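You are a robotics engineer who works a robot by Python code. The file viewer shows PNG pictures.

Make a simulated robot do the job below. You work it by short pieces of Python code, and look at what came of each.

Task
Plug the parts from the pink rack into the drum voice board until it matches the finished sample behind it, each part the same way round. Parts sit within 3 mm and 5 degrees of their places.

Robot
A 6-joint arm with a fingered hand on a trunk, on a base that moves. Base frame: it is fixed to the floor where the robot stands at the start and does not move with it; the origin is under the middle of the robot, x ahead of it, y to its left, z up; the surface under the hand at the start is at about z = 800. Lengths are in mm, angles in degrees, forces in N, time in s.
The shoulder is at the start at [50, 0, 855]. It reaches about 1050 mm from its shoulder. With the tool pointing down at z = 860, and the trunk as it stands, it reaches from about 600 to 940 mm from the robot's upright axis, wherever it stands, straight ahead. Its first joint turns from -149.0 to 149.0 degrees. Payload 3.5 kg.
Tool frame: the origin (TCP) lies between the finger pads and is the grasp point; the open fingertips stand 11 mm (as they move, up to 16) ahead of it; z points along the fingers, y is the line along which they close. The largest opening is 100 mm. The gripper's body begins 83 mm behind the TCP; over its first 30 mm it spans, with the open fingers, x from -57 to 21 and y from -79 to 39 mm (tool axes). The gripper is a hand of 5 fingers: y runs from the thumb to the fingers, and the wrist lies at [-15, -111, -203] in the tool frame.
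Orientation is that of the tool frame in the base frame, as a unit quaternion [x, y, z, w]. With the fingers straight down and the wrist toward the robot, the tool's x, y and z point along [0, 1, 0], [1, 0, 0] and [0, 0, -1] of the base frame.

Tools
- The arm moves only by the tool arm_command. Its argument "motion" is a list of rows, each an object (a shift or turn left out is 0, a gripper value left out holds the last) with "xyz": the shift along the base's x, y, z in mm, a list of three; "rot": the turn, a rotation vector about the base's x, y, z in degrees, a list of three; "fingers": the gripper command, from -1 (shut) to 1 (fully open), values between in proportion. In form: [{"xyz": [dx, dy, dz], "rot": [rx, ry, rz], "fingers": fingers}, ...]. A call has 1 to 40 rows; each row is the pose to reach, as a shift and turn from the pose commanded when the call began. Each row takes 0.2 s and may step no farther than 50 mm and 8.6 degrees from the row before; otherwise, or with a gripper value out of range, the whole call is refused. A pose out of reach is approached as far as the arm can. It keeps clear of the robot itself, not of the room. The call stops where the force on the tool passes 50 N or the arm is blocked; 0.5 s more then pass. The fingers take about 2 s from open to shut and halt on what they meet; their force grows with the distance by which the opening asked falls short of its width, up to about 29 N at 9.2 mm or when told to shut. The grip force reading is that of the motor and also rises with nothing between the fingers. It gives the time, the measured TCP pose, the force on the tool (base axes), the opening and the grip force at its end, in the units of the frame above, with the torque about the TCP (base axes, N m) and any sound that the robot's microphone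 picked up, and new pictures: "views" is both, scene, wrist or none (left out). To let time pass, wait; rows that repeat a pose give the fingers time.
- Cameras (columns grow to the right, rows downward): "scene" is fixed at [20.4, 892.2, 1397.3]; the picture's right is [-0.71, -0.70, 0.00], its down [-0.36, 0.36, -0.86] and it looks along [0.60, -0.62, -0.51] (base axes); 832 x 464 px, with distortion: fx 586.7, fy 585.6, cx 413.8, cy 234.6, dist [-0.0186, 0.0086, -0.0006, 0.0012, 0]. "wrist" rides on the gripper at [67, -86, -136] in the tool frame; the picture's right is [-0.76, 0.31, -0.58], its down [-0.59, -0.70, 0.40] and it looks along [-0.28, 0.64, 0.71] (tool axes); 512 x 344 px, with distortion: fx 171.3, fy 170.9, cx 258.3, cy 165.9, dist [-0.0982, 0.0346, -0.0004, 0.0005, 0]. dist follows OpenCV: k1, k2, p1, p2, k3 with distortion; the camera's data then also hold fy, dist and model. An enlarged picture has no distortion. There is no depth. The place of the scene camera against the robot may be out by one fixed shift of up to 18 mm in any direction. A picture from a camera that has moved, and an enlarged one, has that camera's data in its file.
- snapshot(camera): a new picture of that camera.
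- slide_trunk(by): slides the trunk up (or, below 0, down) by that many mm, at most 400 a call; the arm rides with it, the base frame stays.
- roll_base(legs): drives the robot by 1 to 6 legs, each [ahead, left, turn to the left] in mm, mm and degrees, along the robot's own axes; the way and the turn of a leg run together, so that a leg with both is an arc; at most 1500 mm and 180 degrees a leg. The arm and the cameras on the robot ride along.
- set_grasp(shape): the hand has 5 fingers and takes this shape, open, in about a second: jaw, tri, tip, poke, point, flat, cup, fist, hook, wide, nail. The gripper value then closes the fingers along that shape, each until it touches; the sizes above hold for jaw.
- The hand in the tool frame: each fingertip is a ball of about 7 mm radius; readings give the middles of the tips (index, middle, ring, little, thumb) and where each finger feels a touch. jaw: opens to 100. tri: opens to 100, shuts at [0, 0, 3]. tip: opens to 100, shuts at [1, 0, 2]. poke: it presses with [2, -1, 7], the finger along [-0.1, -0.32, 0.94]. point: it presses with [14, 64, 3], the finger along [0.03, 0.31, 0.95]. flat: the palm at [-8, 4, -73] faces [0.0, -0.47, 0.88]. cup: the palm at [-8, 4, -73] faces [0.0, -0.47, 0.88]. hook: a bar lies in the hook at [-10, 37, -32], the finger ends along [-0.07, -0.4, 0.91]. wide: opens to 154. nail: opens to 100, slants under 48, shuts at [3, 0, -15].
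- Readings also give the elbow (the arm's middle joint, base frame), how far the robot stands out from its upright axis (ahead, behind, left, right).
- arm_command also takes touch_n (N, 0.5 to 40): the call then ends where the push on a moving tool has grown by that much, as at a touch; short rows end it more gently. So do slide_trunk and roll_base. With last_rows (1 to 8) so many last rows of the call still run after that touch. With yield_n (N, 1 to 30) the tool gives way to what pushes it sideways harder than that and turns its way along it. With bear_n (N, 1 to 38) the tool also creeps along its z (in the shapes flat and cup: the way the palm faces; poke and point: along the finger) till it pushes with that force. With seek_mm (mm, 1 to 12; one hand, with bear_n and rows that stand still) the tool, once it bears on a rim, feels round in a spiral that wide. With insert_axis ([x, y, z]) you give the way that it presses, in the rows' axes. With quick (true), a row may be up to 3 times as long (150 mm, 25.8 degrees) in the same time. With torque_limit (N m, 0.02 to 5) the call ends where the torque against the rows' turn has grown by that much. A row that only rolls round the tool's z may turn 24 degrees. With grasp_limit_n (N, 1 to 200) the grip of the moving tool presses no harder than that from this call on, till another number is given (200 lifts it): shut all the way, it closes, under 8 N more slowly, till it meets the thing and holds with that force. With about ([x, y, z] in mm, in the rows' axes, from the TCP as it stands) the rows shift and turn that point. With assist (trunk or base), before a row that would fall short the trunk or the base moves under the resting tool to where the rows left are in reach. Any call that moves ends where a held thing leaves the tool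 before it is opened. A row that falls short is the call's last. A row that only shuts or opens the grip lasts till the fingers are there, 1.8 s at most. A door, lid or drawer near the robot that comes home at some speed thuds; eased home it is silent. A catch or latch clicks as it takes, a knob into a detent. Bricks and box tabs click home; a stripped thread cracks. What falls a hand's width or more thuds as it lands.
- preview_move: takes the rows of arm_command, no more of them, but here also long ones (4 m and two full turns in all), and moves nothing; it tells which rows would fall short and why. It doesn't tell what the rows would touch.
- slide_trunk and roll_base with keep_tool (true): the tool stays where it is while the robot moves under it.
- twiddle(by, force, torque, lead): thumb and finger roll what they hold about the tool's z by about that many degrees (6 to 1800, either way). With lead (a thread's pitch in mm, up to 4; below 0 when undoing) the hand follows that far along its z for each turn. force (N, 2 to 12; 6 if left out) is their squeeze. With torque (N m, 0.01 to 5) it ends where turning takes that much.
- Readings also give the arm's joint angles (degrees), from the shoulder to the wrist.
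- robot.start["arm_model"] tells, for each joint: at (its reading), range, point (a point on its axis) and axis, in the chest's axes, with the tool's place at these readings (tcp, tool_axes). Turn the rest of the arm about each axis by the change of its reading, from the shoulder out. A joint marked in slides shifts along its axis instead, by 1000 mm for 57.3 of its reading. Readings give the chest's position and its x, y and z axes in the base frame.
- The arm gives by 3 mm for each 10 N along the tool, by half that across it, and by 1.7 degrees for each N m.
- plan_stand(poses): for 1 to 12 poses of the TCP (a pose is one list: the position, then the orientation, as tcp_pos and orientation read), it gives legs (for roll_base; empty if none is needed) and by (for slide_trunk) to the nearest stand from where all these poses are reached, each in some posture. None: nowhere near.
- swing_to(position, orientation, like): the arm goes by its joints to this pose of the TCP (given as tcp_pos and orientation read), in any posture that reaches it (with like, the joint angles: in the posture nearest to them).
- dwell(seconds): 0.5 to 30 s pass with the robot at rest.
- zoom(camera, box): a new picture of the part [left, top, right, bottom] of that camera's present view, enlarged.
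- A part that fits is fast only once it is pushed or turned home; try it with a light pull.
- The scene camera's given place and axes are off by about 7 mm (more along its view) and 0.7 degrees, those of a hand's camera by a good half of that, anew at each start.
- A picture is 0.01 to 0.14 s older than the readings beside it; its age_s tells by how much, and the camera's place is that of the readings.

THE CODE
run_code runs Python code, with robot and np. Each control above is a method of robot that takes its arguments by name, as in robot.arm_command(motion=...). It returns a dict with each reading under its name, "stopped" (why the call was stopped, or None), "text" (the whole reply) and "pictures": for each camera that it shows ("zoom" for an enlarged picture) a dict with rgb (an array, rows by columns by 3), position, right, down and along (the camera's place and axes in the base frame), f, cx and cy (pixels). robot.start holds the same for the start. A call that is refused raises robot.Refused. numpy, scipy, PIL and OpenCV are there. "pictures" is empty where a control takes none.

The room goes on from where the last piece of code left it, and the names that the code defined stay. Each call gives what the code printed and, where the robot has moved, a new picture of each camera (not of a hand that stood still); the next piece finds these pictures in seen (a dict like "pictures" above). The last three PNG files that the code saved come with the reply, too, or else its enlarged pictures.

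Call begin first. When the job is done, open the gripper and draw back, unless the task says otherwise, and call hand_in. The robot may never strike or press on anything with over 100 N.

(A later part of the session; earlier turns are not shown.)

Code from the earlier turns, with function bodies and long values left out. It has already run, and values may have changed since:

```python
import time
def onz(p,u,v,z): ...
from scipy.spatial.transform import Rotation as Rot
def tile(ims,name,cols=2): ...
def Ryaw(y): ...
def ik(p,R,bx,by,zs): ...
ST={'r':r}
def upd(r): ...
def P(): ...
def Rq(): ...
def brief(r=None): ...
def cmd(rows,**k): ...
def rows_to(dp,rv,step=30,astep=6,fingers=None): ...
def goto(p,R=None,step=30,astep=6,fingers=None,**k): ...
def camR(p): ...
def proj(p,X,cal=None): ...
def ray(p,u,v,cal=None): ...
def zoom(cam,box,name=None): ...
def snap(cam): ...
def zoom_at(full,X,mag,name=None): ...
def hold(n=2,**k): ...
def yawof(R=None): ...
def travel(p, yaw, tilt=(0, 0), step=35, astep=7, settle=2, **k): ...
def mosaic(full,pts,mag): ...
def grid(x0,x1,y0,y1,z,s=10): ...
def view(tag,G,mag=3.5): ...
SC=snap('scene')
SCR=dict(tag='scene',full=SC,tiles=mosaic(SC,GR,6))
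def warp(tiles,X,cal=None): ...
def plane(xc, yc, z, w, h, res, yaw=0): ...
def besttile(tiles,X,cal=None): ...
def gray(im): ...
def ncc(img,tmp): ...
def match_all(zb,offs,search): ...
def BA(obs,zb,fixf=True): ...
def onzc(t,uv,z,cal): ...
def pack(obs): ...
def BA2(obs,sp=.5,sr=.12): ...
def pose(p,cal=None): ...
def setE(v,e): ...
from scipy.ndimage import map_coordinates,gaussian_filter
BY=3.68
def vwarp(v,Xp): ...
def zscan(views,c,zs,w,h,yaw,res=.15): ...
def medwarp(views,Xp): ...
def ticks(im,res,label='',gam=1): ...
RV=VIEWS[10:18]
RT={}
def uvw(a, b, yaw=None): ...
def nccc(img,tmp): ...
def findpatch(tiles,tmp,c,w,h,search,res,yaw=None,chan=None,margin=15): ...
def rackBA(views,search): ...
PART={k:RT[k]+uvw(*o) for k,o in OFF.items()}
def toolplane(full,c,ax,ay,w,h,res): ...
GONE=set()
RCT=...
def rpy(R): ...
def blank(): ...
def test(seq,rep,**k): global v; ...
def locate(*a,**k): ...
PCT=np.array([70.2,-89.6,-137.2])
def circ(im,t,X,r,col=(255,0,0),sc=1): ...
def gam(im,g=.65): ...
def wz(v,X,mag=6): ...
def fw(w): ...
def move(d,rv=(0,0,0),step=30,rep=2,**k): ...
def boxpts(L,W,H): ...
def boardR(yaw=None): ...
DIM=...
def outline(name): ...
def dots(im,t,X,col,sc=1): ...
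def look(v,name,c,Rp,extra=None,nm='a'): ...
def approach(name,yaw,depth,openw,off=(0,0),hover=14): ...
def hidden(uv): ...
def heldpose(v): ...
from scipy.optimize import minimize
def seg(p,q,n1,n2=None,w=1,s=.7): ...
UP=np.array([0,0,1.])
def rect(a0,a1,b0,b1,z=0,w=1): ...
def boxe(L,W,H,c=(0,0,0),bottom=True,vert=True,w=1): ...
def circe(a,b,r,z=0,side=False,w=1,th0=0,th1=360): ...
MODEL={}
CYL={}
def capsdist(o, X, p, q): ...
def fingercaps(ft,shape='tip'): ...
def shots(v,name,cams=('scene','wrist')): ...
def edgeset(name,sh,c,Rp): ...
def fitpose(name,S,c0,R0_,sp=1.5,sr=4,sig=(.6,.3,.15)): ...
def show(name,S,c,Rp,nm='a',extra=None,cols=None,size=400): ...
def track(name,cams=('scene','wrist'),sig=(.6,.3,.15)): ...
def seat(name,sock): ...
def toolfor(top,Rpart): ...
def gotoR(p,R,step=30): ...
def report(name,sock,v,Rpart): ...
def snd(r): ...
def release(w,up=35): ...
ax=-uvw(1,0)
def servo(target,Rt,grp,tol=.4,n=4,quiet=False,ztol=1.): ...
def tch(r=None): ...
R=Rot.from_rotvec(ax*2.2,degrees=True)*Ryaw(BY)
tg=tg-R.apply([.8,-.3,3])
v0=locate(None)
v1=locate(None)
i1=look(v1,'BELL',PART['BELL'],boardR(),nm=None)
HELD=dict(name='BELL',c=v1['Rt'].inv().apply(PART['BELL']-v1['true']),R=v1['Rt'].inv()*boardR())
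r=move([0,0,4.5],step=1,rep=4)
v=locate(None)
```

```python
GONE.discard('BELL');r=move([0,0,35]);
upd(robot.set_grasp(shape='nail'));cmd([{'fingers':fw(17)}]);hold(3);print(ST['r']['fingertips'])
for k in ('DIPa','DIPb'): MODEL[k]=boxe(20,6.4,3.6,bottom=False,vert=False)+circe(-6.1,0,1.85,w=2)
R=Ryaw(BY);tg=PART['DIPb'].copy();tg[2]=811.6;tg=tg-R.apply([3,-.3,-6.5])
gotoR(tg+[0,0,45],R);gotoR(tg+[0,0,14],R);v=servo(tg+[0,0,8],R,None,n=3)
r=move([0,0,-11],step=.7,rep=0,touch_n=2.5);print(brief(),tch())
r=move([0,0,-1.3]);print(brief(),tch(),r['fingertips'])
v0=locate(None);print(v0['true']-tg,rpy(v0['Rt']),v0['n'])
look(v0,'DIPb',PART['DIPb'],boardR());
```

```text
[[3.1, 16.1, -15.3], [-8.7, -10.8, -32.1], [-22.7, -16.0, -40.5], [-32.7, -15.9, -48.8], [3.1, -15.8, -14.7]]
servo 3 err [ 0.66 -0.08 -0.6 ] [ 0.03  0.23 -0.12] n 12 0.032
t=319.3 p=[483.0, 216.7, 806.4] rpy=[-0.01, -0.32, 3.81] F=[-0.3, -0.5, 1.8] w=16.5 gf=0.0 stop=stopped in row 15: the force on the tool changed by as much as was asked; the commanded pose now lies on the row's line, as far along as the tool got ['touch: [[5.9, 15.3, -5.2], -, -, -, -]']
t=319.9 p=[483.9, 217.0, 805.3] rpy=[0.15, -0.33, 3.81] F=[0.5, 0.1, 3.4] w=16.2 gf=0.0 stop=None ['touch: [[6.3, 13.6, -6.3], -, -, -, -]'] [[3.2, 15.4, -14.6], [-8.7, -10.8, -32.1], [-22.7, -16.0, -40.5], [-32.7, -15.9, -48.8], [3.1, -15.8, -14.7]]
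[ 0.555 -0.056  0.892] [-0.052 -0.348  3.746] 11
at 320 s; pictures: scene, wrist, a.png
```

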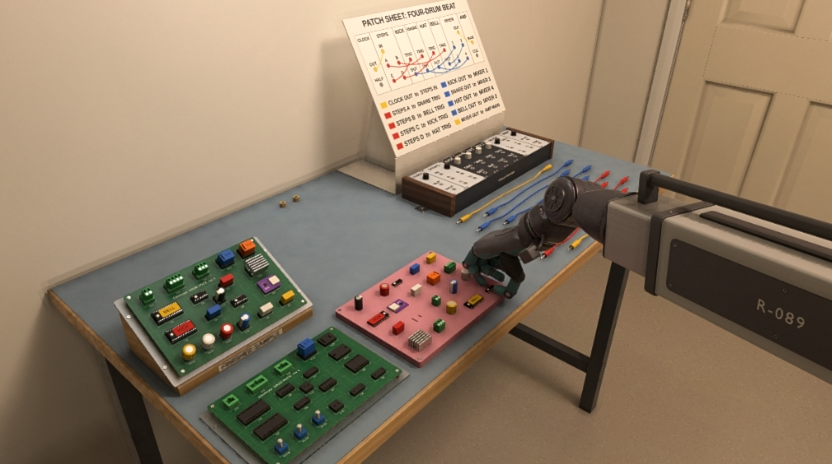

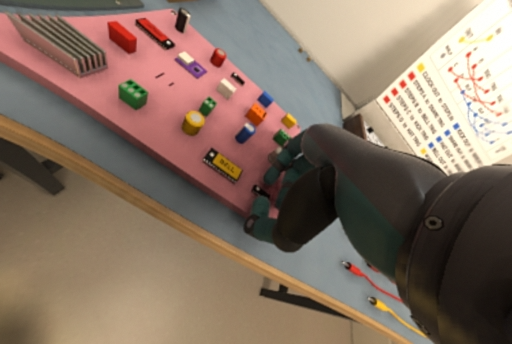

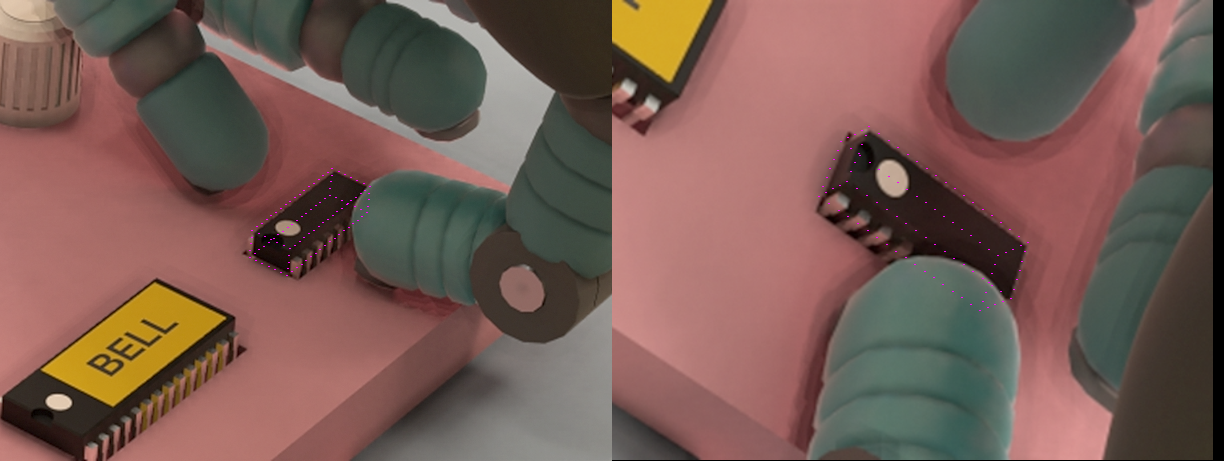

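```python
r=cmd([{'fingers':-1}]*2,grasp_limit_n=5,bear_n=3);print(brief(),tch())
r=hold(6);print(brief(),tch(),r['fingertips'])
v1=locate(None);print(v1['true']-tg,rpy(v1['Rt']))
i1=look(v1,'DIPb',PART['DIPb'],boardR(),nm=None)
HELD=dict(name='DIPb',c=v1['Rt'].inv().apply(PART['DIPb']-v1['true']),R=v1['Rt'].inv()*boardR());HELD0=dict(HELD)
GONE.add('DIPb')
r=move([0,0,4],step=1,rep=4);print(brief(),tch(),r['fingertips'])
v=locate(None);print(v['true']-tg)
tile(i1+look(v,'DIPb',*heldpose(v),nm=None),'a');print(HELD['c'])
```

```text
t=321.2 p=[482.7, 217.1, 804.5] rpy=[-0.01, -0.32, 3.81] F=[-0.4, -0.3, 1.6] w=2.4 gf=4.9 stop=None ['touch: [[3.1, 3.8, -12.3], -, -, -, [2.4, -4.4, -10.5]]']
t=322.6 p=[482.6, 217.0, 805.0] rpy=[0.07, -0.41, 3.81] F=[-0.7, -1.4, 2.7] w=1.3 gf=5.5 stop=None ['touch: [[4.4, 3.6, -10.5], -, -, -, [1.7, -3.9, -9.9]]'] [[5.1, 6.8, -16.3], [-7.2, -15.9, -46.2], [-23.1, -18.6, -53.5], [-31.8, -16.5, -60.0], [2.8, -10.0, -15.2]]
[-0.099 -0.586  0.439] [-0.02  -0.276  3.775]
t=324.3 p=[481.9, 216.8, 808.0] rpy=[0.07, -0.25, 3.89] F=[-0.1, 0.9, -0.3] w=0.0 gf=4.6 stop=None ['touch: [[0.7, 4.0, -9.1], -, -, -, [0.6, -3.9, -7.5]]'] [[4.0, 6.9, -16.0], [-7.5, -16.1, -46.7], [-23.1, -18.6, -53.5], [-31.8, -16.5, -60.0], [2.8, -10.0, -15.2]]
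[-0.249  0.148  3.16 ]
[  3.575  -0.106 -10.743]
at 324 s; pictures: scene, wrist, a.png
```

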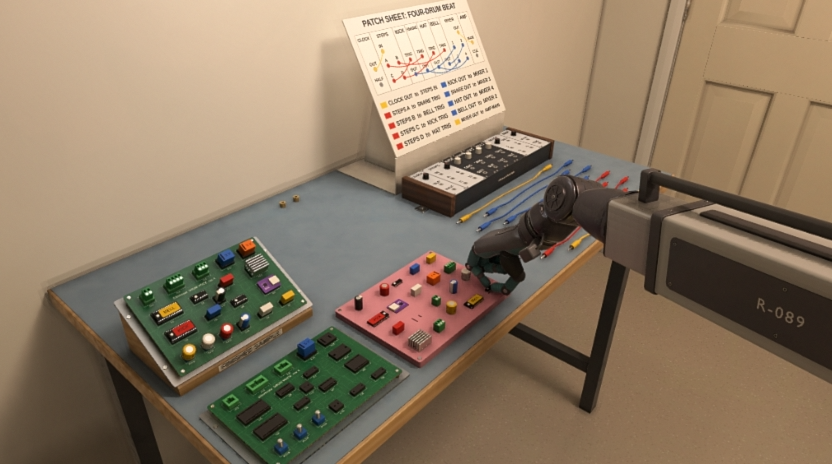

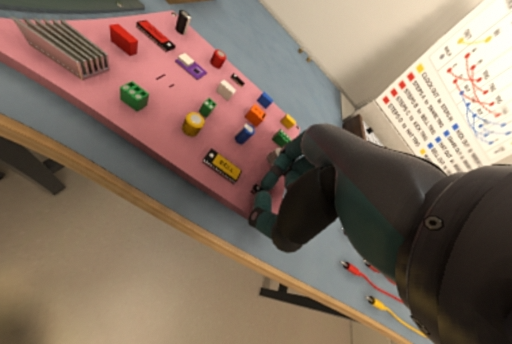

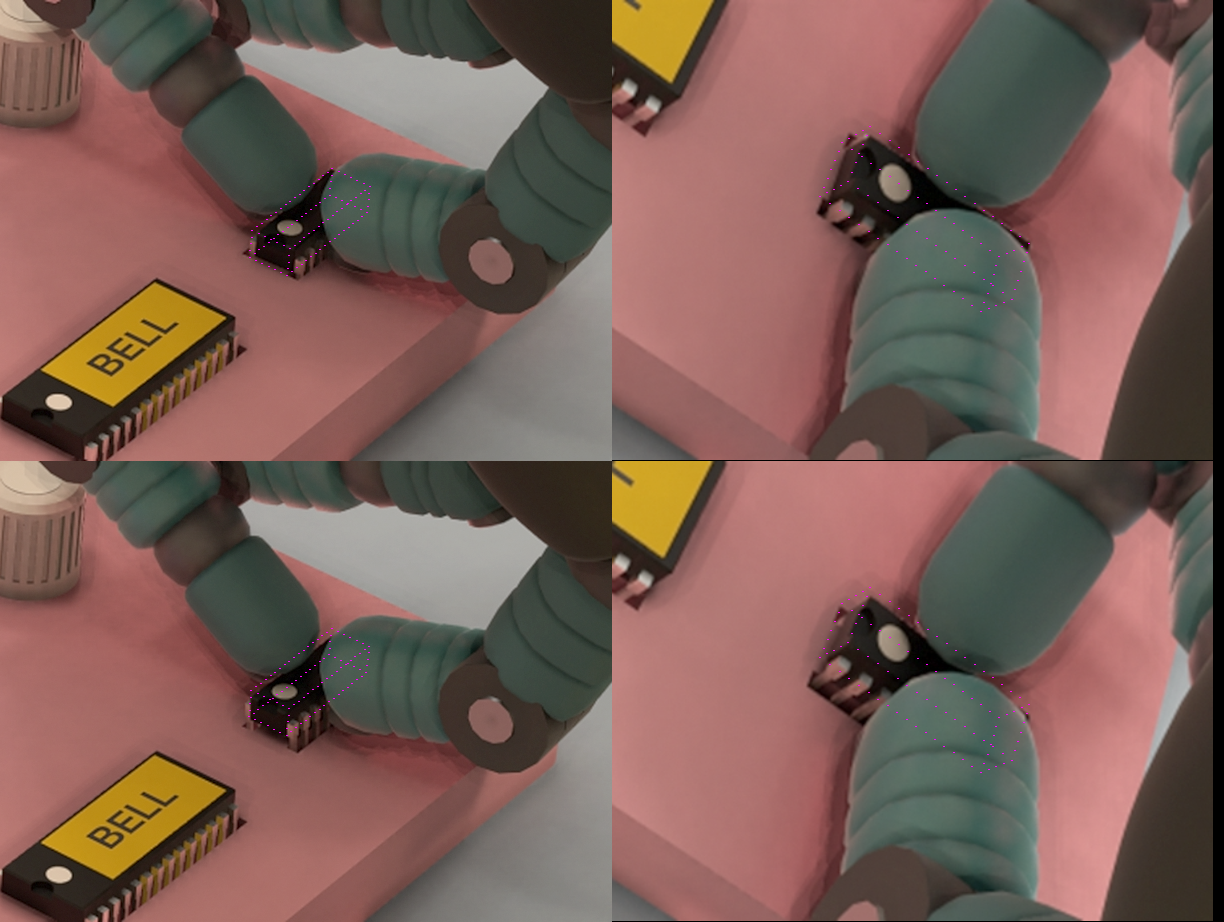

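```python
def fingercaps(ft,shape='tip'):
    ft=np.array(ft,float);i=ft[0];t=ft[4];A=np.array
    if shape=='nail': return [(i,i+[0,33,-23],7.3),(t,t+[0,-23,-3],8.2),(t+[-8,-23,-3],t+[8,-23,-3],8.8),(t+[0,-23,-3],t+[0,-25,-45],10),(ft[1],ft[1]+[0,30,0],7.5)]
    C=[(i,i+[0,7,-35],7.6),(t,t+[0,-14,-17],8.4),(t+[-8,-14,-17],t+[7,-14,-17],8.8),(t+[0,-14,-17],t+[0,-24,-55],10),(t+[0,-24,-62],A([5,-35,-90.]),15)]
    if shape=='tri': C.append((ft[1],ft[1]+[0,14,-35],7.8))
    return C
ims=[]
for act in [lambda:move([0,0,2],step=1,rep=3),lambda:upd(robot.dwell(seconds=4))]:
    r=act();print(brief(),tch(),r['fingertips'][0],r['fingertips'][4]);v=locate(None);print(v['true']-tg);ims+=look(v,'DIPb',*heldpose(v),nm=None)
tile(ims,'a')
```

```text
t=325.4 p=[483.6, 216.3, 810.1] rpy=[0.07, -0.25, 3.89] F=[-0.8, 0.0, 0.5] w=0.0 gf=4.9 stop=None ['touch: [[-0.4, 3.6, -9.1], -, -, -, [-0.4, -3.5, -7.6]]'] [4.0, 6.9, -16.0] [2.8, -10.0, -15.2]
[ 0.155 -0.326  5.371]
t=329.4 p=[483.5, 216.3, 810.1] rpy=[0.07, -0.25, 3.89] F=[-1.1, 0.5, 0.6] w=0.0 gf=5.3 stop=None ['touch: [[0.8, 4.7, -8.4], -, -, -, [2.8, -4.0, -8.7]]'] [5.4, 6.1, -16.1] [4.1, -9.3, -15.7]
[ 0.041 -0.373  5.371]
at 329 s; pictures: scene, wrist, a.png
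```

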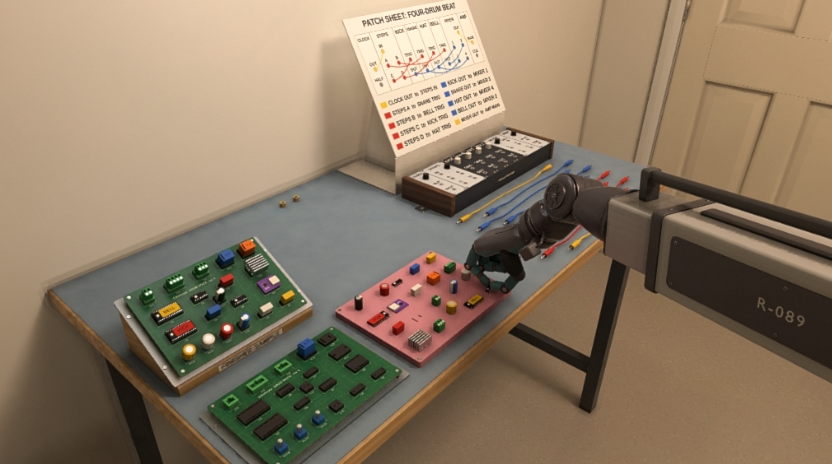

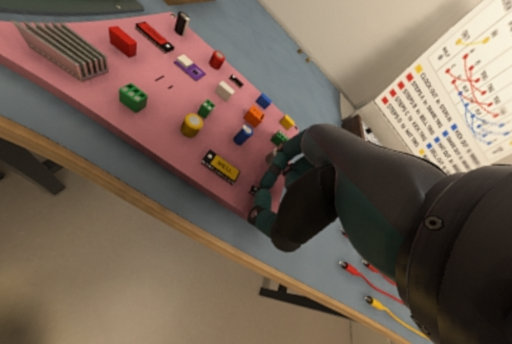

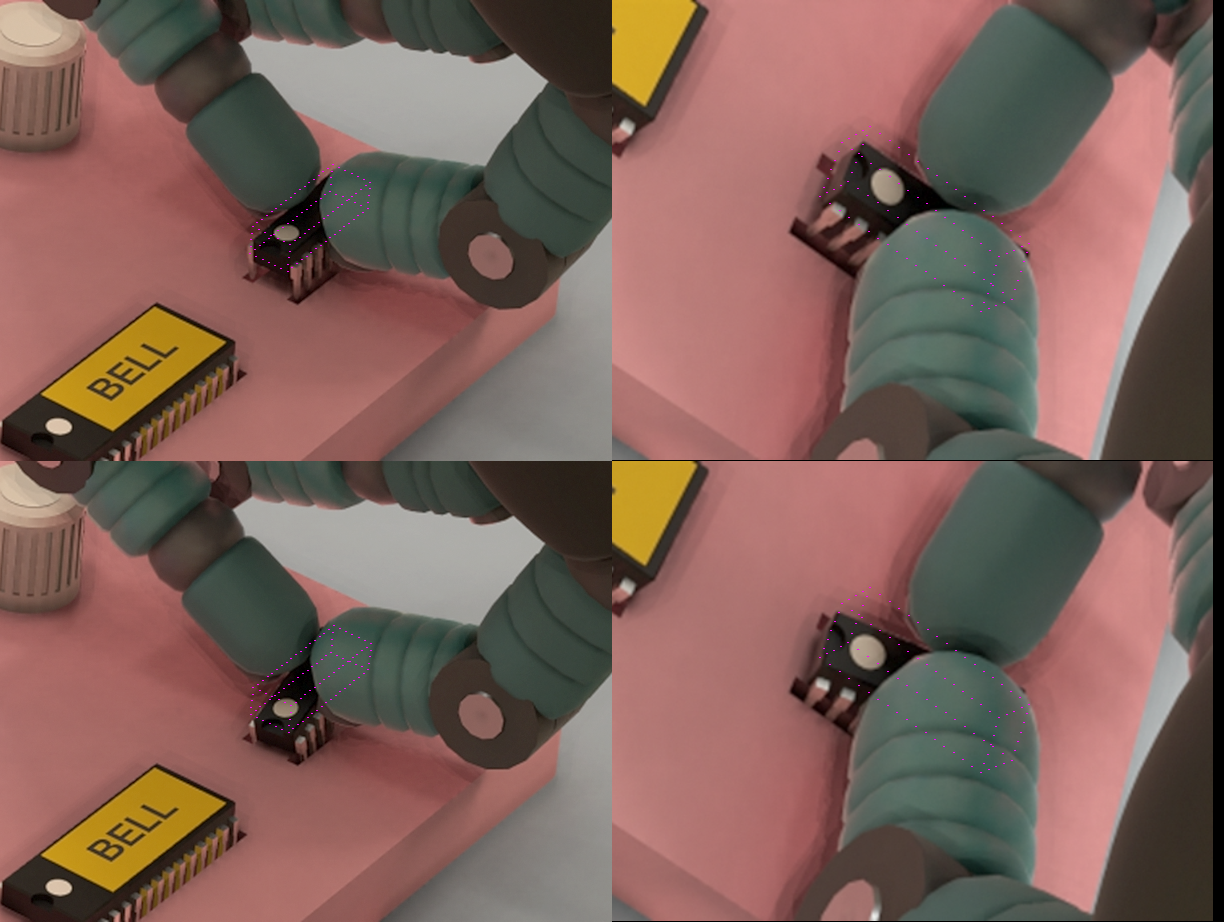

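```python
def legs(L,W,n,z0=-2.2,z1=-8):
    E=[]
    for s in (-1,1):
        for a in (np.arange(n)-(n-1)/2)*2.54:
            E.append(seg((a,s*W/2,z0),(a,s*W/2,z1),np.array([0,s,0.]),w=0))
    return E
for k in ('DIPa','DIPb'): MODEL[k]=boxe(20,6.4,4.4)+circe(-6.1,0,1.85,w=3)
def track(name,cams=('scene','wrist'),sig=(.6,.3,.15),grp=None,sr=4,sp=1.5):
    v=locate(grp);S=shots(v,name,cams);c,Rp,x,fn=fitpose(name,S,HELD['c'],HELD['R'],sig=sig,sr=sr,sp=sp);HELD['c']=c;HELD['R']=Rp
    print('c',c.round(2),'r',(HELD0['R'].inv()*Rp).as_rotvec(degrees=True).round(1),round(fn),'w',ST['r']['gripper_width'],ST['r']['gripper_force'],ST['r']['fingertips'][0],ST['r']['fingertips'][4],tch())
    ST['v']=v;return v,S
HELD['R']=HELD0['R']*Rot.from_rotvec([0,-15,0],degrees=True);HELD['c']=HELD0['c']+[1,0,1.5]
ims=[]
for act in [lambda:move([0,0,4],step=1,rep=3),lambda:upd(robot.dwell(seconds=3)),lambda:upd(robot.dwell(seconds=3))]:
    act();v,S=track('DIPb',sr=10);ims+=show('DIPb',S,HELD['c'],HELD['R'],None,size=280)
tile(ims,'a',6)
```

```text
c [ 2.97  2.84 -6.08] r [-27.2 -12.    1.1] -337 w 0.0 5.0 [5.2, 3.4, -17.1] [2.8, -6.5, -16.0] []
c [ 2.68  3.32 -5.45] r [-27.3 -10.1   3.4] -358 w 0.0 5.5 [5.2, 3.4, -17.1] [2.8, -6.5, -16.0] []
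c [ 2.67  3.21 -5.48] r [-27.3 -10.    3. ] -344 w 0.0 5.3 [5.2, 3.4, -17.1] [2.8, -6.5, -16.0] []
at 337 s; pictures: scene, wrist, a.png
```

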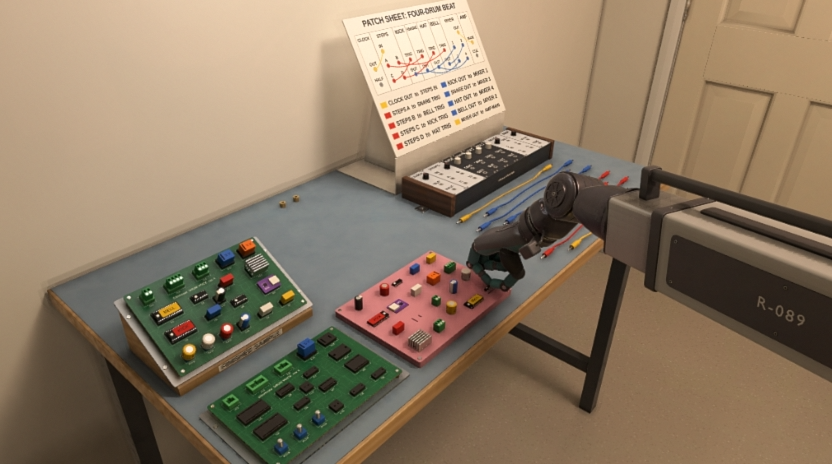

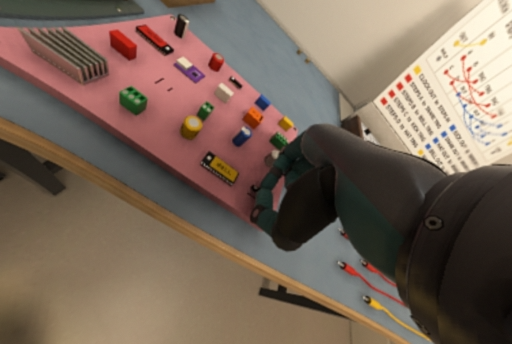

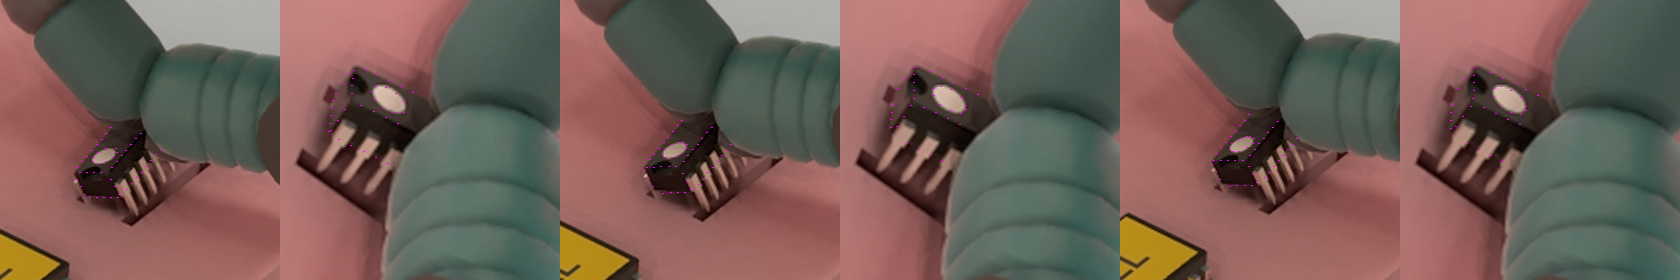

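```python
move([0,0,12],step=3);move([0,0,30]);upd(robot.set_grasp(shape='tip'));cmd([{'fingers':-.7}])
ims=[];SS=[]
for p,y in [((520,190,850),BY),((470,170,850),-60),((510,260,850),100)]:
    travel((P()[0],P()[1],870),yawof(),settle=0);travel((p[0],p[1],870),y,settle=0);travel(p,y);hold(2);v=locate(None);z=wz(v,PART['DIPb'],9);print(v['n'],v['rms'])
    SS.append(dict(z=z,p=np.zeros(3),R=Rot.identity()))
SS.append(dict(z=zoom_at(SC,PART['DIPb'],14),p=np.zeros(3),R=Rot.identity()))
c,Rp,x,fn=fitpose('DIPb',SS,PART['DIPb']+uvw(0,2.5)+[0,0,2],boardR()*Rot.from_rotvec([-27,-5,0],degrees=True),sp=3,sr=15,sig=(1,.5,.25))
print(boardR().inv().apply(c-PART['DIPb']),(boardR().inv()*Rp).as_rotvec(degrees=True))
show('DIPb',SS,c,Rp);
```

```text
13 0.036818709802645344
7 0.030272677575197804
3 0.14121167044061167
[ 0.163 -0.057 -0.212] [-4.91   0.967 -0.043]
at 357 s; pictures: scene, wrist, a.png
```

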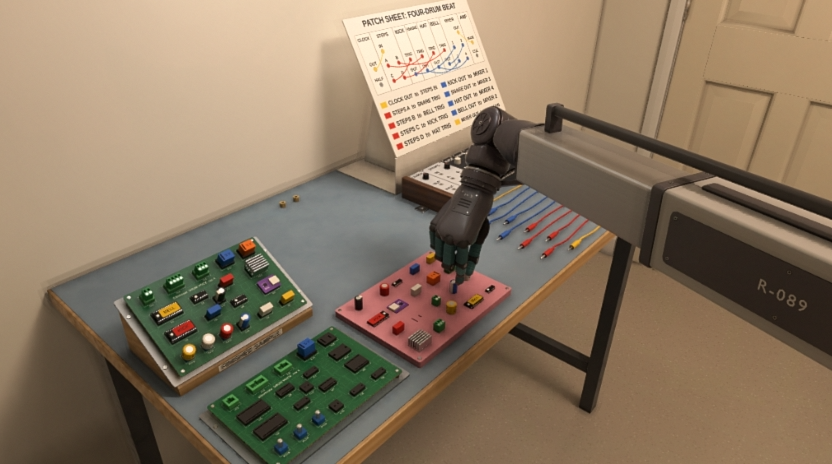

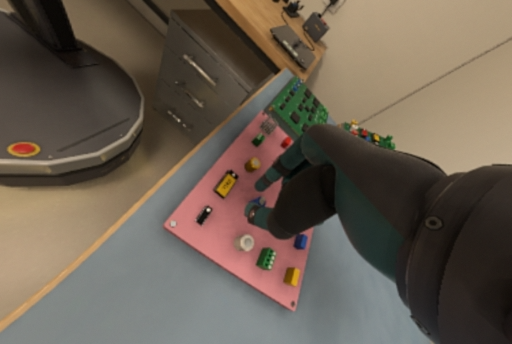

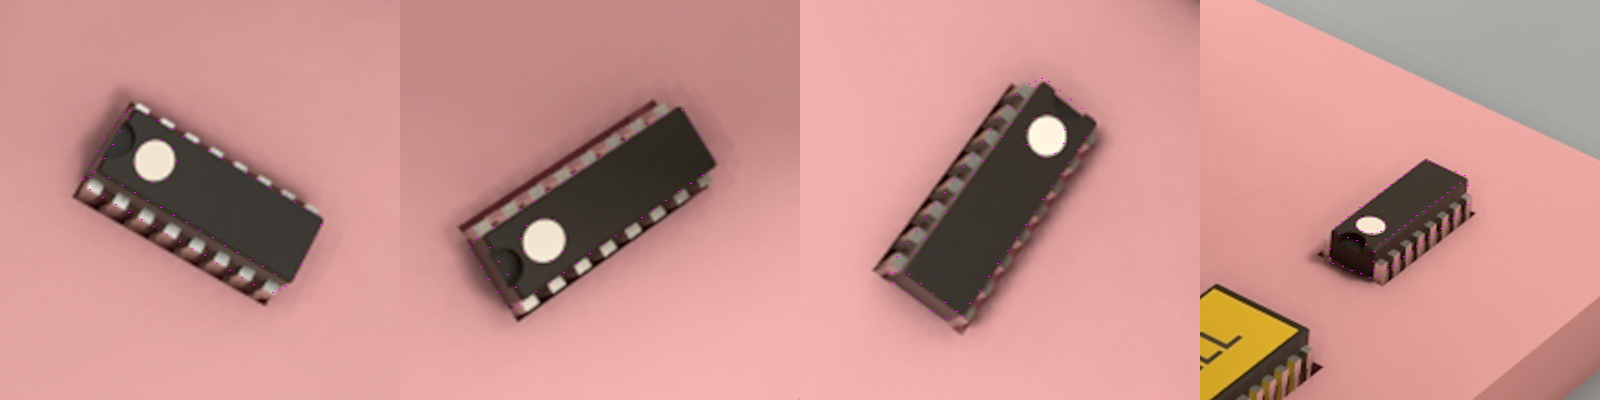

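```python
GONE.discard('DIPb')
def Rtool(yaw,tilt=0,roll=0):
    # tilt>0 lowers the fingers against the thumb; roll>0 raises the tool's +x side
    return Ryaw(yaw)*Rot.from_rotvec([-tilt,0,0],degrees=True)*Rot.from_rotvec([0,roll,0],degrees=True)
print(Rtool(94,5,0).apply([0,1,0]),Rtool(94,0,10).apply([1,0,0]))
cmd([{'fingers':fw(24)}]);hold(3);print(brief(),ST['r']['fingertips'])
ZR=811.6
for roll,tilt in ((0,2),(12,2),(24,2)):
    R=Rtool(90+BY,tilt,roll);tg=PART['DIPb'].copy();tg[2]=ZR+8;tg=tg-R.apply([.2,-.3,3.5])
    if roll==0: gotoR(tg+[0,0,30],R)
    gotoR(tg+[0,0,10],R);v=servo(tg+[0,0,5],R,None,n=2,tol=.7)
    r=move([0,0,-8],step=.7,rep=0,touch_n=2.5)
    r=move([0,0,-1.6]);print(brief(),tch())
    v0=locate(None);ft=np.array(r['fingertips']);print(roll,v0['true']-tg,'centres over rack',[round((v0['true']+v0['Rt'].apply(ft[i]))[2]-ZR,2) for i in (0,4)],ft[0],ft[4],v0['n'])
    if roll==12: look(v0,'DIPb',PART['DIPb'],boardR());
    move([0,0,10])
```

```text
[-0.069  0.994  0.087] [-0.982 -0.069  0.174]
t=358.3 p=[509.5, 259.8, 848.7] rpy=[0.23, -0.02, 99.76] F=[-0.8, 0.4, -0.4] w=22.5 gf=0.0 stop=None [[0.0, 19.5, 4.6], [-8.9, -12.0, -31.2], [-24.4, -16.2, -41.2], [-33.5, -15.9, -48.4], [0.2, -19.7, 3.2]]
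Traceback (most recent call last):
  File "code38", line 12, in <module>
    gotoR(tg+[0,0,10],R);v=servo(tg+[0,0,5],R,None,n=2,tol=.7)
                           ~~~~~^^^^^^^^^^^^^^^^^^^^^^^^^^^^^^
  File "code31", line 6, in servo
    if v['n']<2 or v['rms']>.15: raise RuntimeError(f"bad fix {v['n']} {v['rms']}")
                                 ^^^^^^^^^^^^^^^^^^^^^^^^^^^^^^^^^^^^^^^^^^^^^^^^^^
RuntimeError: bad fix 0 9
at 361 s; pictures: scene, wrist, 1138_zoom.png, 1141_zoom.png, 1142_zoom.png
```

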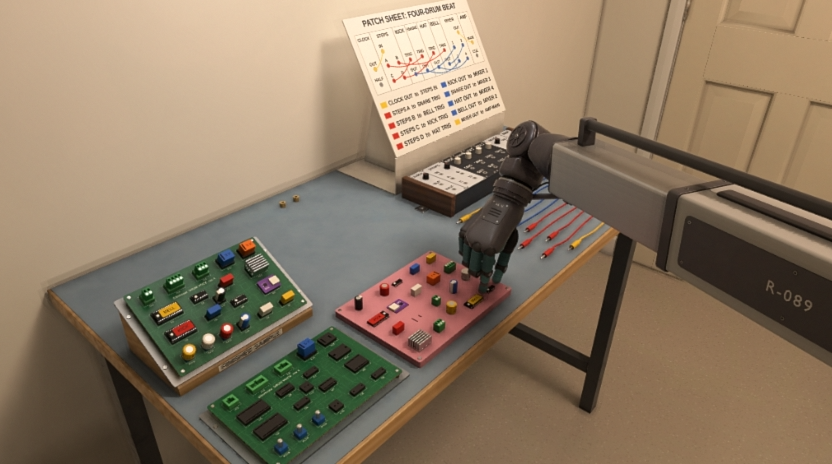

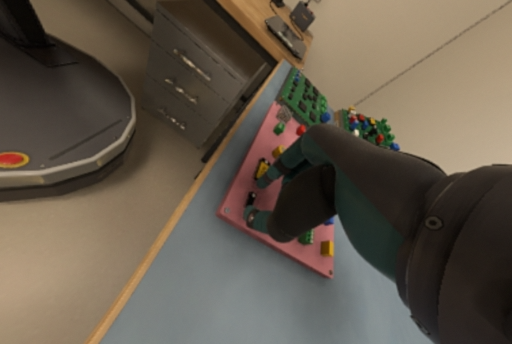

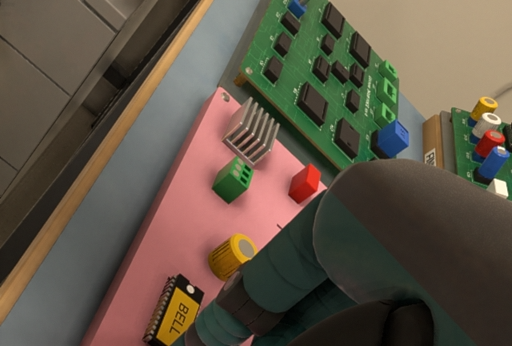

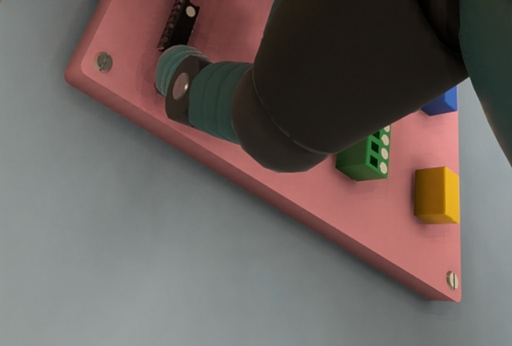

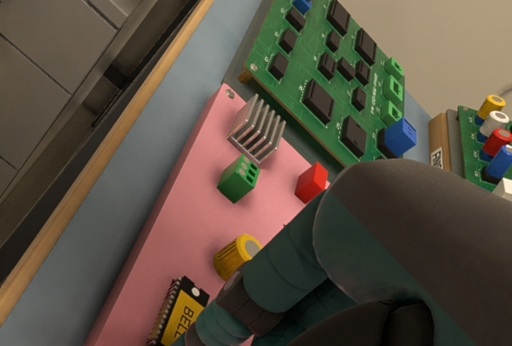

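```python
for k in ['Fred','Fblue','Fcream','Fyellow']: MODEL[k]=boxe(17.8,8.8,13.5)
MODEL['Kblue']=boxe(19.8,14.8,15.)+rect(-8.55,-6.15,-5.95,5.95);MODEL['Korange']=boxe(19.8,14.8,15.)+rect(6.15,8.55,-5.95,5.95)
for k,n,s in (('T2',2,1),('T3',3,1),('T4',4,-1)):
    E_=boxe(DIM[k][0]-.2,11.8,14.1)
    for a in (np.arange(n)-(n-1)/2)*5.08: E_+=circe(a,-3.05*s,1.85)+rect(a-1.5,a+1.5,2*s-1.85,2*s+1.85)
    MODEL[k]=E_
for k in ['Rknob','Yknob','Wknob']: MODEL[k]=circe(0,0,4.6,w=2)+circe(0,0,7.9,-1.2,side=True,w=.5)+circe(0,0,8,-16.2,side=True);CYL[k]=[(8,-1.5,-16)]
for k,s in (('Cblue',-1),('Cblack',1)):
    t0=180 if s<0 else 0
    MODEL[k]=circe(0,0,3.75,w=1.5,th0=t0+45,th1=t0+315)+[seg((s*2.7,b,0),(s*6,b,0),UP,w=2,s=.4) for b in (-2.75,2.75)]+circe(0,0,6.2,-.2)+circe(0,0,6.3,-21,side=True)+[seg((s*5.75,b,-.5),(s*5.75,b,-20.5),np.array([s*.9,b/6.3,0])) for b in (-2.75,2.75)]
    CYL[k]=[(6.3,-.5,-20.8)]
MODEL['HS']=sum([boxe(28,1.3,12,c=(0,b,0),bottom=False,vert=abs(b)>10,w=.6) for b in (np.arange(6)-2.5)*4.14],[])+boxe(28,22,15)
MODEL['DAC']=boxe(30,22,1.5,vert=False,bottom=False)+boxe(12,12,5,c=(-8,0,5))+rect(2.9,11.1,-5,2.7,w=.7)
def gradstack(z,s):
    im=(z['rgb']/255.).astype(np.float32)**.6
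    return np.concatenate([np.stack([gaussian_filter(im[...,k],s,order=o) for k in range(3)],-1)*s for o in ((0,1),(1,0))],-1)
def samp(g,uv,n):
    u=np.clip(uv[:,0],0,g.shape[1]-1.01);v=np.clip(uv[:,1],0,g.shape[0]-1.01);i=u.astype(int);j=v.astype(int);a=(u-i)[:,None];b=(v-j)[:,None]
    q=g[j,i]*(1-a)*(1-b)+g[j,i+1]*a*(1-b)+g[j+1,i]*(1-a)*b+g[j+1,i+1]*a*b
    return np.log1p(np.linalg.norm(q[:,:3]*n[:,:1]+q[:,3:]*n[:,1:],axis=1)/.02)
def prep(z,X,T,m=12):
    uv=proj(z,X);t=proj(z,X+.1*T)-uv;n=np.c_[-t[:,1],t[:,0]]/np.linalg.norm(t,axis=1)[:,None];h,w=z['rgb'].shape[:2];o,R,_=pose(z)
    return (uv[:,0]>m)&(uv[:,0]<w-m)&(uv[:,1]>m)&(uv[:,1]<h-m)&((X-o)@R[:,2]>10),n
# rack outline
RC=np.mean([RT[k] for k in ('s1','s2','s3','s4')],0)
def rackedges(x):
    M=np.concatenate([seg(p,q,UP,s=2) for p,q in [((-110,1,0),(110,1,0)),((-110,-1,0),(110,-1,0)),((1,-80,0),(1,80,0)),((-1,-80,0),(-1,80,0))]]);X=M[:,:3].copy()
    hor=abs(M[:,3])>.5;X[hor,1]=np.where(X[hor,1]>0,x[0],-x[1]);X[~hor,0]=np.where(X[~hor,0]>0,x[2],-x[3])
    return np.r_[RC[:2],x[4]]+boardR().apply(X),boardR().apply(M[:,3:6])
x=np.array([88.5,88.5,119.5,119.5,811.5])
for s_ in (5,2,1):
    X_,T_=rackedges(x);D=[(z,gradstack(z,s_),*prep(z,X_,T_)) for v_ in RV+[SCR] for z in v_['tiles']]
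    f=lambda x:-sum(samp(g,proj(z,rackedges(x)[0][k]),n[k]).sum() for z,g,k,n in D if k.any())
    x=minimize(f,x,method='Nelder-Mead',options=dict(initial_simplex=x+np.r_[np.zeros((1,5)),np.eye(5)]*.3*s_,xatol=.02,fatol=.05)).x;print(x)
RACKX=x
def worldedges(o,skip=()):
    Xs_=[rackedges(RACKX)[0]];Ts=[rackedges(RACKX)[1]];B=boardR()
    for k in PART:
        if k in GONE or k in skip: continue
        sh=dict(z=o,p=np.zeros(3),R=Rot.identity());M=edgeset(k,sh,PART[k],B)[::2];Xs_.append(PART[k]+B.apply(M[:,:3]));Ts.append(B.apply(M[:,3:6]))
    return np.concatenate(Xs_),np.concatenate(Ts)
def locateE(skip=()):
    W=snap('wrist');tp=P();v=dict(full=W,p=tp,R=Rq(),tiles=[]);setE(v,np.zeros(6))
    X,T=worldedges(W,skip);o,R,_=pose(W);c=(X-o)@R;k=(c[:,2]>20)&(np.hypot(c[:,0],c[:,1])<1.3*c[:,2])&(np.linalg.norm(c,axis=1)<300);X=X[k];T=T[k]
    uv=proj(W,X);k=np.array([not hidden(u) for u in uv]);X=X[k];T=T[k]
    ft=ST['r']['fingertips'];ot=Rq().inv().apply(o-tp);Xt=Rq().inv().apply(X-tp);k=np.ones(len(X),bool)
    for p,q,r in fingercaps(ft,ST['r']['shape']): k&=capsdist(ot,Xt,p,q)>r+1.5
    X=X[k];T=T[k];v['tiles']=mosaic(W,X,3.5);e=np.zeros(6);setE(v,e)
    for s_ in (4,2,1):
        D=[(z,gradstack(z,s_),*prep(z,X,T)) for z in v['tiles']]
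        def f(y):
            setE(v,np.r_[y[:3],y[3:]*.1]);return -sum(samp(g,proj(z,X[k]),n[k]).sum() for z,g,k,n in D if k.any())+((y[:3]/1.5)**2).sum()+3*((y[3:]/.6)**2).sum()
        y=np.r_[e[:3],e[3:]*10];y=minimize(f,y,method='Nelder-Mead',options=dict(initial_simplex=y+np.r_[np.zeros((1,6)),np.eye(6)]*.2*s_,xatol=.02,fatol=.05,maxfev=500)).x
        e=np.r_[y[:3],y[3:]*.1];setE(v,e)
    o,R,_=pose(W);v['Rt']=Rot.from_matrix(R@RCT.T);v['true']=o-v['Rt'].apply(PCT);v['n']=len(X);v['rms']=0;v['XE']=X
    return v
t0=time.time();v=locateE();print(time.time()-t0,v['true'],P(),v['e'],v['n'])
ims=[]
for z in v['tiles']:
    im=z['rgb'].copy();dots(im,z,v['XE'],(0,255,255));ims.append(im)
tile(ims,'a',3)
```

```text
[ 88.879  88.031 120.299 119.279 811.384]
[ 89.067  88.075 120.39  119.274 811.436]
[ 89.108  88.08  120.381 119.275 811.439]
3.9530036449432373 [482.302 219.067 828.088] [483.3 223.5 827.4] [-0.182 -3.846  0.225  0.005  0.015 -0.039] 480
at 361 s; pictures: a.png
```

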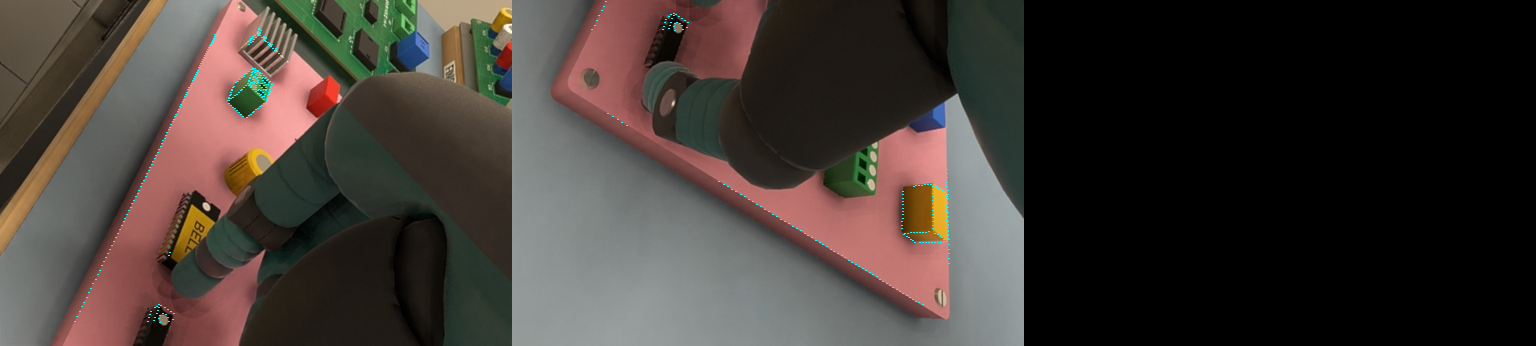

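```python
locT=locate
def locate(grp=None,**k):
    k.setdefault('search',5.5);verbose=k.get('verbose')
    try: v=locT(grp,**k)
    except Exception as ex: v=dict(n=0,rms=9)
    if (v['n']<4 or v['rms']>.1) and P()[1]<470: v=locateE()
    return v
v=locT(None,search=5.5);print(v['n'],v['true'],v['rms'])
ZR=811.45
for roll,tilt in ((0,2),(12,2),(24,2)):
    R=Rtool(90+BY,tilt,roll);tg=PART['DIPb'].copy();tg[2]=ZR+8;tg=tg-R.apply([.2,-.3,3.5])
    v=locate();rv=(R*v['Rt'].inv()).as_rotvec(degrees=True);rows=rows_to(tg+[0,0,7]-v['true'],rv,10,5);cmd(rows+rows[-1:]*2)
    v=servo(tg+[0,0,5],R,None,n=2,tol=.7)
    r=move([0,0,-8],step=.7,rep=0,touch_n=2.5)
    r=move([0,0,-1.6]);print(brief(),tch())
    v0=locate(None);ft=np.array(r['fingertips']);print(roll,v0['true']-tg,'centres over rack',[round((v0['true']+v0['Rt'].apply(ft[i]))[2]-ZR,2) for i in (0,4)],ft[0],ft[4],v0['n'])
    if roll==12: look(v0,'DIPb',PART['DIPb'],boardR());
    move([0,0,10])
```

```text
1 [483.081 221.915 826.309] 0.0012261098786439106
servo 1 err [0.14 0.43 0.54] [-0.06 -0.    0.2 ] n 449 0
t=364.6 p=[482.3, 221.3, 824.8] rpy=[-0.06, -1.83, 94.01] F=[-0.2, 0.0, 3.7] w=22.9 gf=0.1 stop=None ['touch: [-, -, -, -, [2.7, -21.7, 12.4]]']
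0 [-0.393 -0.747  2.312] centres over rack [np.float64(9.88), np.float64(9.96)] [ 0.  19.5  4.6] [  0.2 -19.7   3.2] 472
servo 2 err [-1.26  0.18 -2.45] [-0.09  1.78  0.12] n 428 0
t=371.5 p=[485.0, 221.6, 825.1] rpy=[10.28, -1.81, 93.52] F=[-0.1, 0.1, 5.1] w=21.9 gf=0.0 stop=None ['touch: [-, -, -, -, [-7.0, -20.0, 11.4]]']
12 [ 1.188 -0.322  2.874] centres over rack [np.float64(10.34), np.float64(11.59)] [ 0.  19.5  4.6] [  0.4 -18.8   2.2] 458
Traceback (most recent call last):
  File "code40", line 14, in <module>
    v=servo(tg+[0,0,5],R,None,n=2,tol=.7)
  File "code31", line 12, in servo
    cmd(pre+[row]*3)
    ~~~^^^^^^^^^^^^^
  File "code5", line 13, in cmd
    return upd(robot.arm_command(motion=rows,**k))
               ~~~~~~~~~~~~~~~~~^^^^^^^^^^^^^^^^^
Refused: row 1 steps farther than a row can; nothing moved
at 373 s; pictures: scene, wrist, a.png
```

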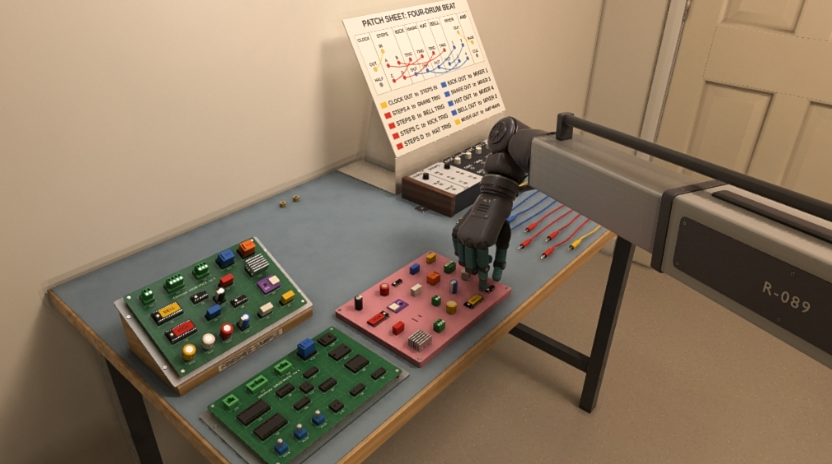

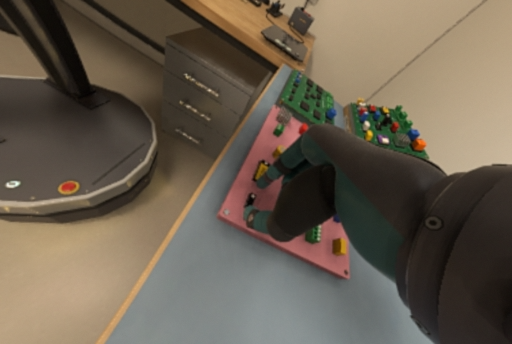

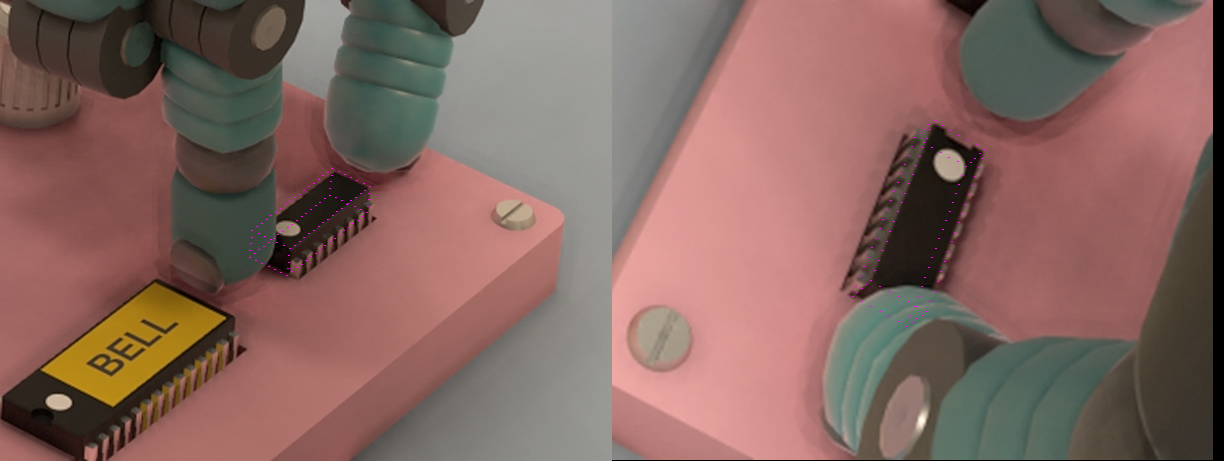

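```python
def Rtool(yaw,tilt=0,roll=0):
    # tilt>0 lowers the fingers against the thumb
    return Ryaw(yaw)*Rot.from_rotvec([tilt,0,0],degrees=True)*Rot.from_rotvec([0,roll,0],degrees=True)
print(Rtool(94,5,0).apply([0,1,0]))
print(brief());r=move([0,0,8],step=2);print(r['text'][:200],brief())
r=move([0,0,30]);print(brief())
gotoR((500,230,872),Ryaw(90));print(brief());travel((490,225,872),BY);print(brief())
upd(robot.set_grasp(shape='nail'));cmd([{'fingers':fw(17)}]);hold(3)
def goR(v,p,R,step=20):
    rows=rows_to(np.array(p)-v['true'],(R*v['Rt'].inv()).as_rotvec(degrees=True),step,6);return cmd(rows+rows[-1:]*2)
def nail_down(name,c,w,yaw=BY,gx=1.5):
    R=Rtool(yaw,-1);tg=np.r_[c[:2],ZR];tg=tg-R.apply([gx,-.3,-6.5])
    gotoR(tg+[0,0,45],R);gotoR(tg+[0,0,16],R);v=servo(tg+[0,0,8],R,None,n=3,tol=.5)
    r=move([0,0,-11],step=.7,rep=0,touch_n=2.5);print(brief()[:110],tch())
    r=move([0,0,-1.3]);print(brief(),tch())
    v0=locate(None);print(v0['true']-tg,rpy(v0['Rt']),v0['n']);ST['tg']=tg;return v0
v0=nail_down('DIPb',PART['DIPb'],17)
look(v0,'DIPb',PART['DIPb'],boardR());
```

```text
[-0.069  0.994 -0.087]
t=372.5 p=[483.9, 220.9, 831.2] rpy=[10.28, -1.94, 93.62] F=[-0.1, -1.0, -0.5] w=22.1 gf=0.0 stop=None
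time_s: 373.0
tcp_pos: [483.9, 220.9, 831.2]
orientation: [-0.033, 0.995, 0.014, -0.09]
wrist_force: [-0.3, -0.2, -1.0]
moment: [-0.03, 0.02, 0.0]
gripper_width: 22.1
gripper_force: 0.1
shape: tip
fin t=373.0 p=[483.9, 220.9, 831.2] rpy=[10.28, -1.94, 93.62] F=[-0.3, -0.2, -1.0] w=22.1 gf=0.1 stop=None
t=373.3 p=[483.9, 220.9, 831.2] rpy=[10.28, -1.94, 93.62] F=[-0.1, -0.4, -0.6] w=22.1 gf=0.0 stop=None
t=374.2 p=[501.1, 230.0, 873.9] rpy=[-0.11, -0.0, 89.89] F=[-0.1, -0.6, -0.1] w=22.1 gf=0.1 stop=None
t=377.3 p=[488.5, 228.5, 871.8] rpy=[0.24, -0.25, 3.65] F=[-0.1, 0.5, 0.0] w=22.1 gf=0.0 stop=None
servo 1 err [0.45 0.21 0.33] [-0.07  0.09  0.04] n 11 0.036
t=386.9 p=[483.1, 219.7, 806.1] rpy=[0.04, -1.22, 3.73] F=[-0.3, 0.3, 0.5] w=17.6 gf=0.1 stop=stopped in row 1 ['touch: [[6.7, 14.7, -6.4], -, -, -, -]']
t=387.6 p=[483.4, 220.0, 805.6] rpy=[0.04, -1.22, 3.73] F=[0.9, 0.9, 3.1] w=17.3 gf=0.2 stop=None ['touch: [[6.5, 15.5, -7.1], -, -, -, -]']
[-0.107 -0.839  0.577] [ 0.095 -1.166  3.618] 11
at 388 s; pictures: scene, wrist, a.png
```

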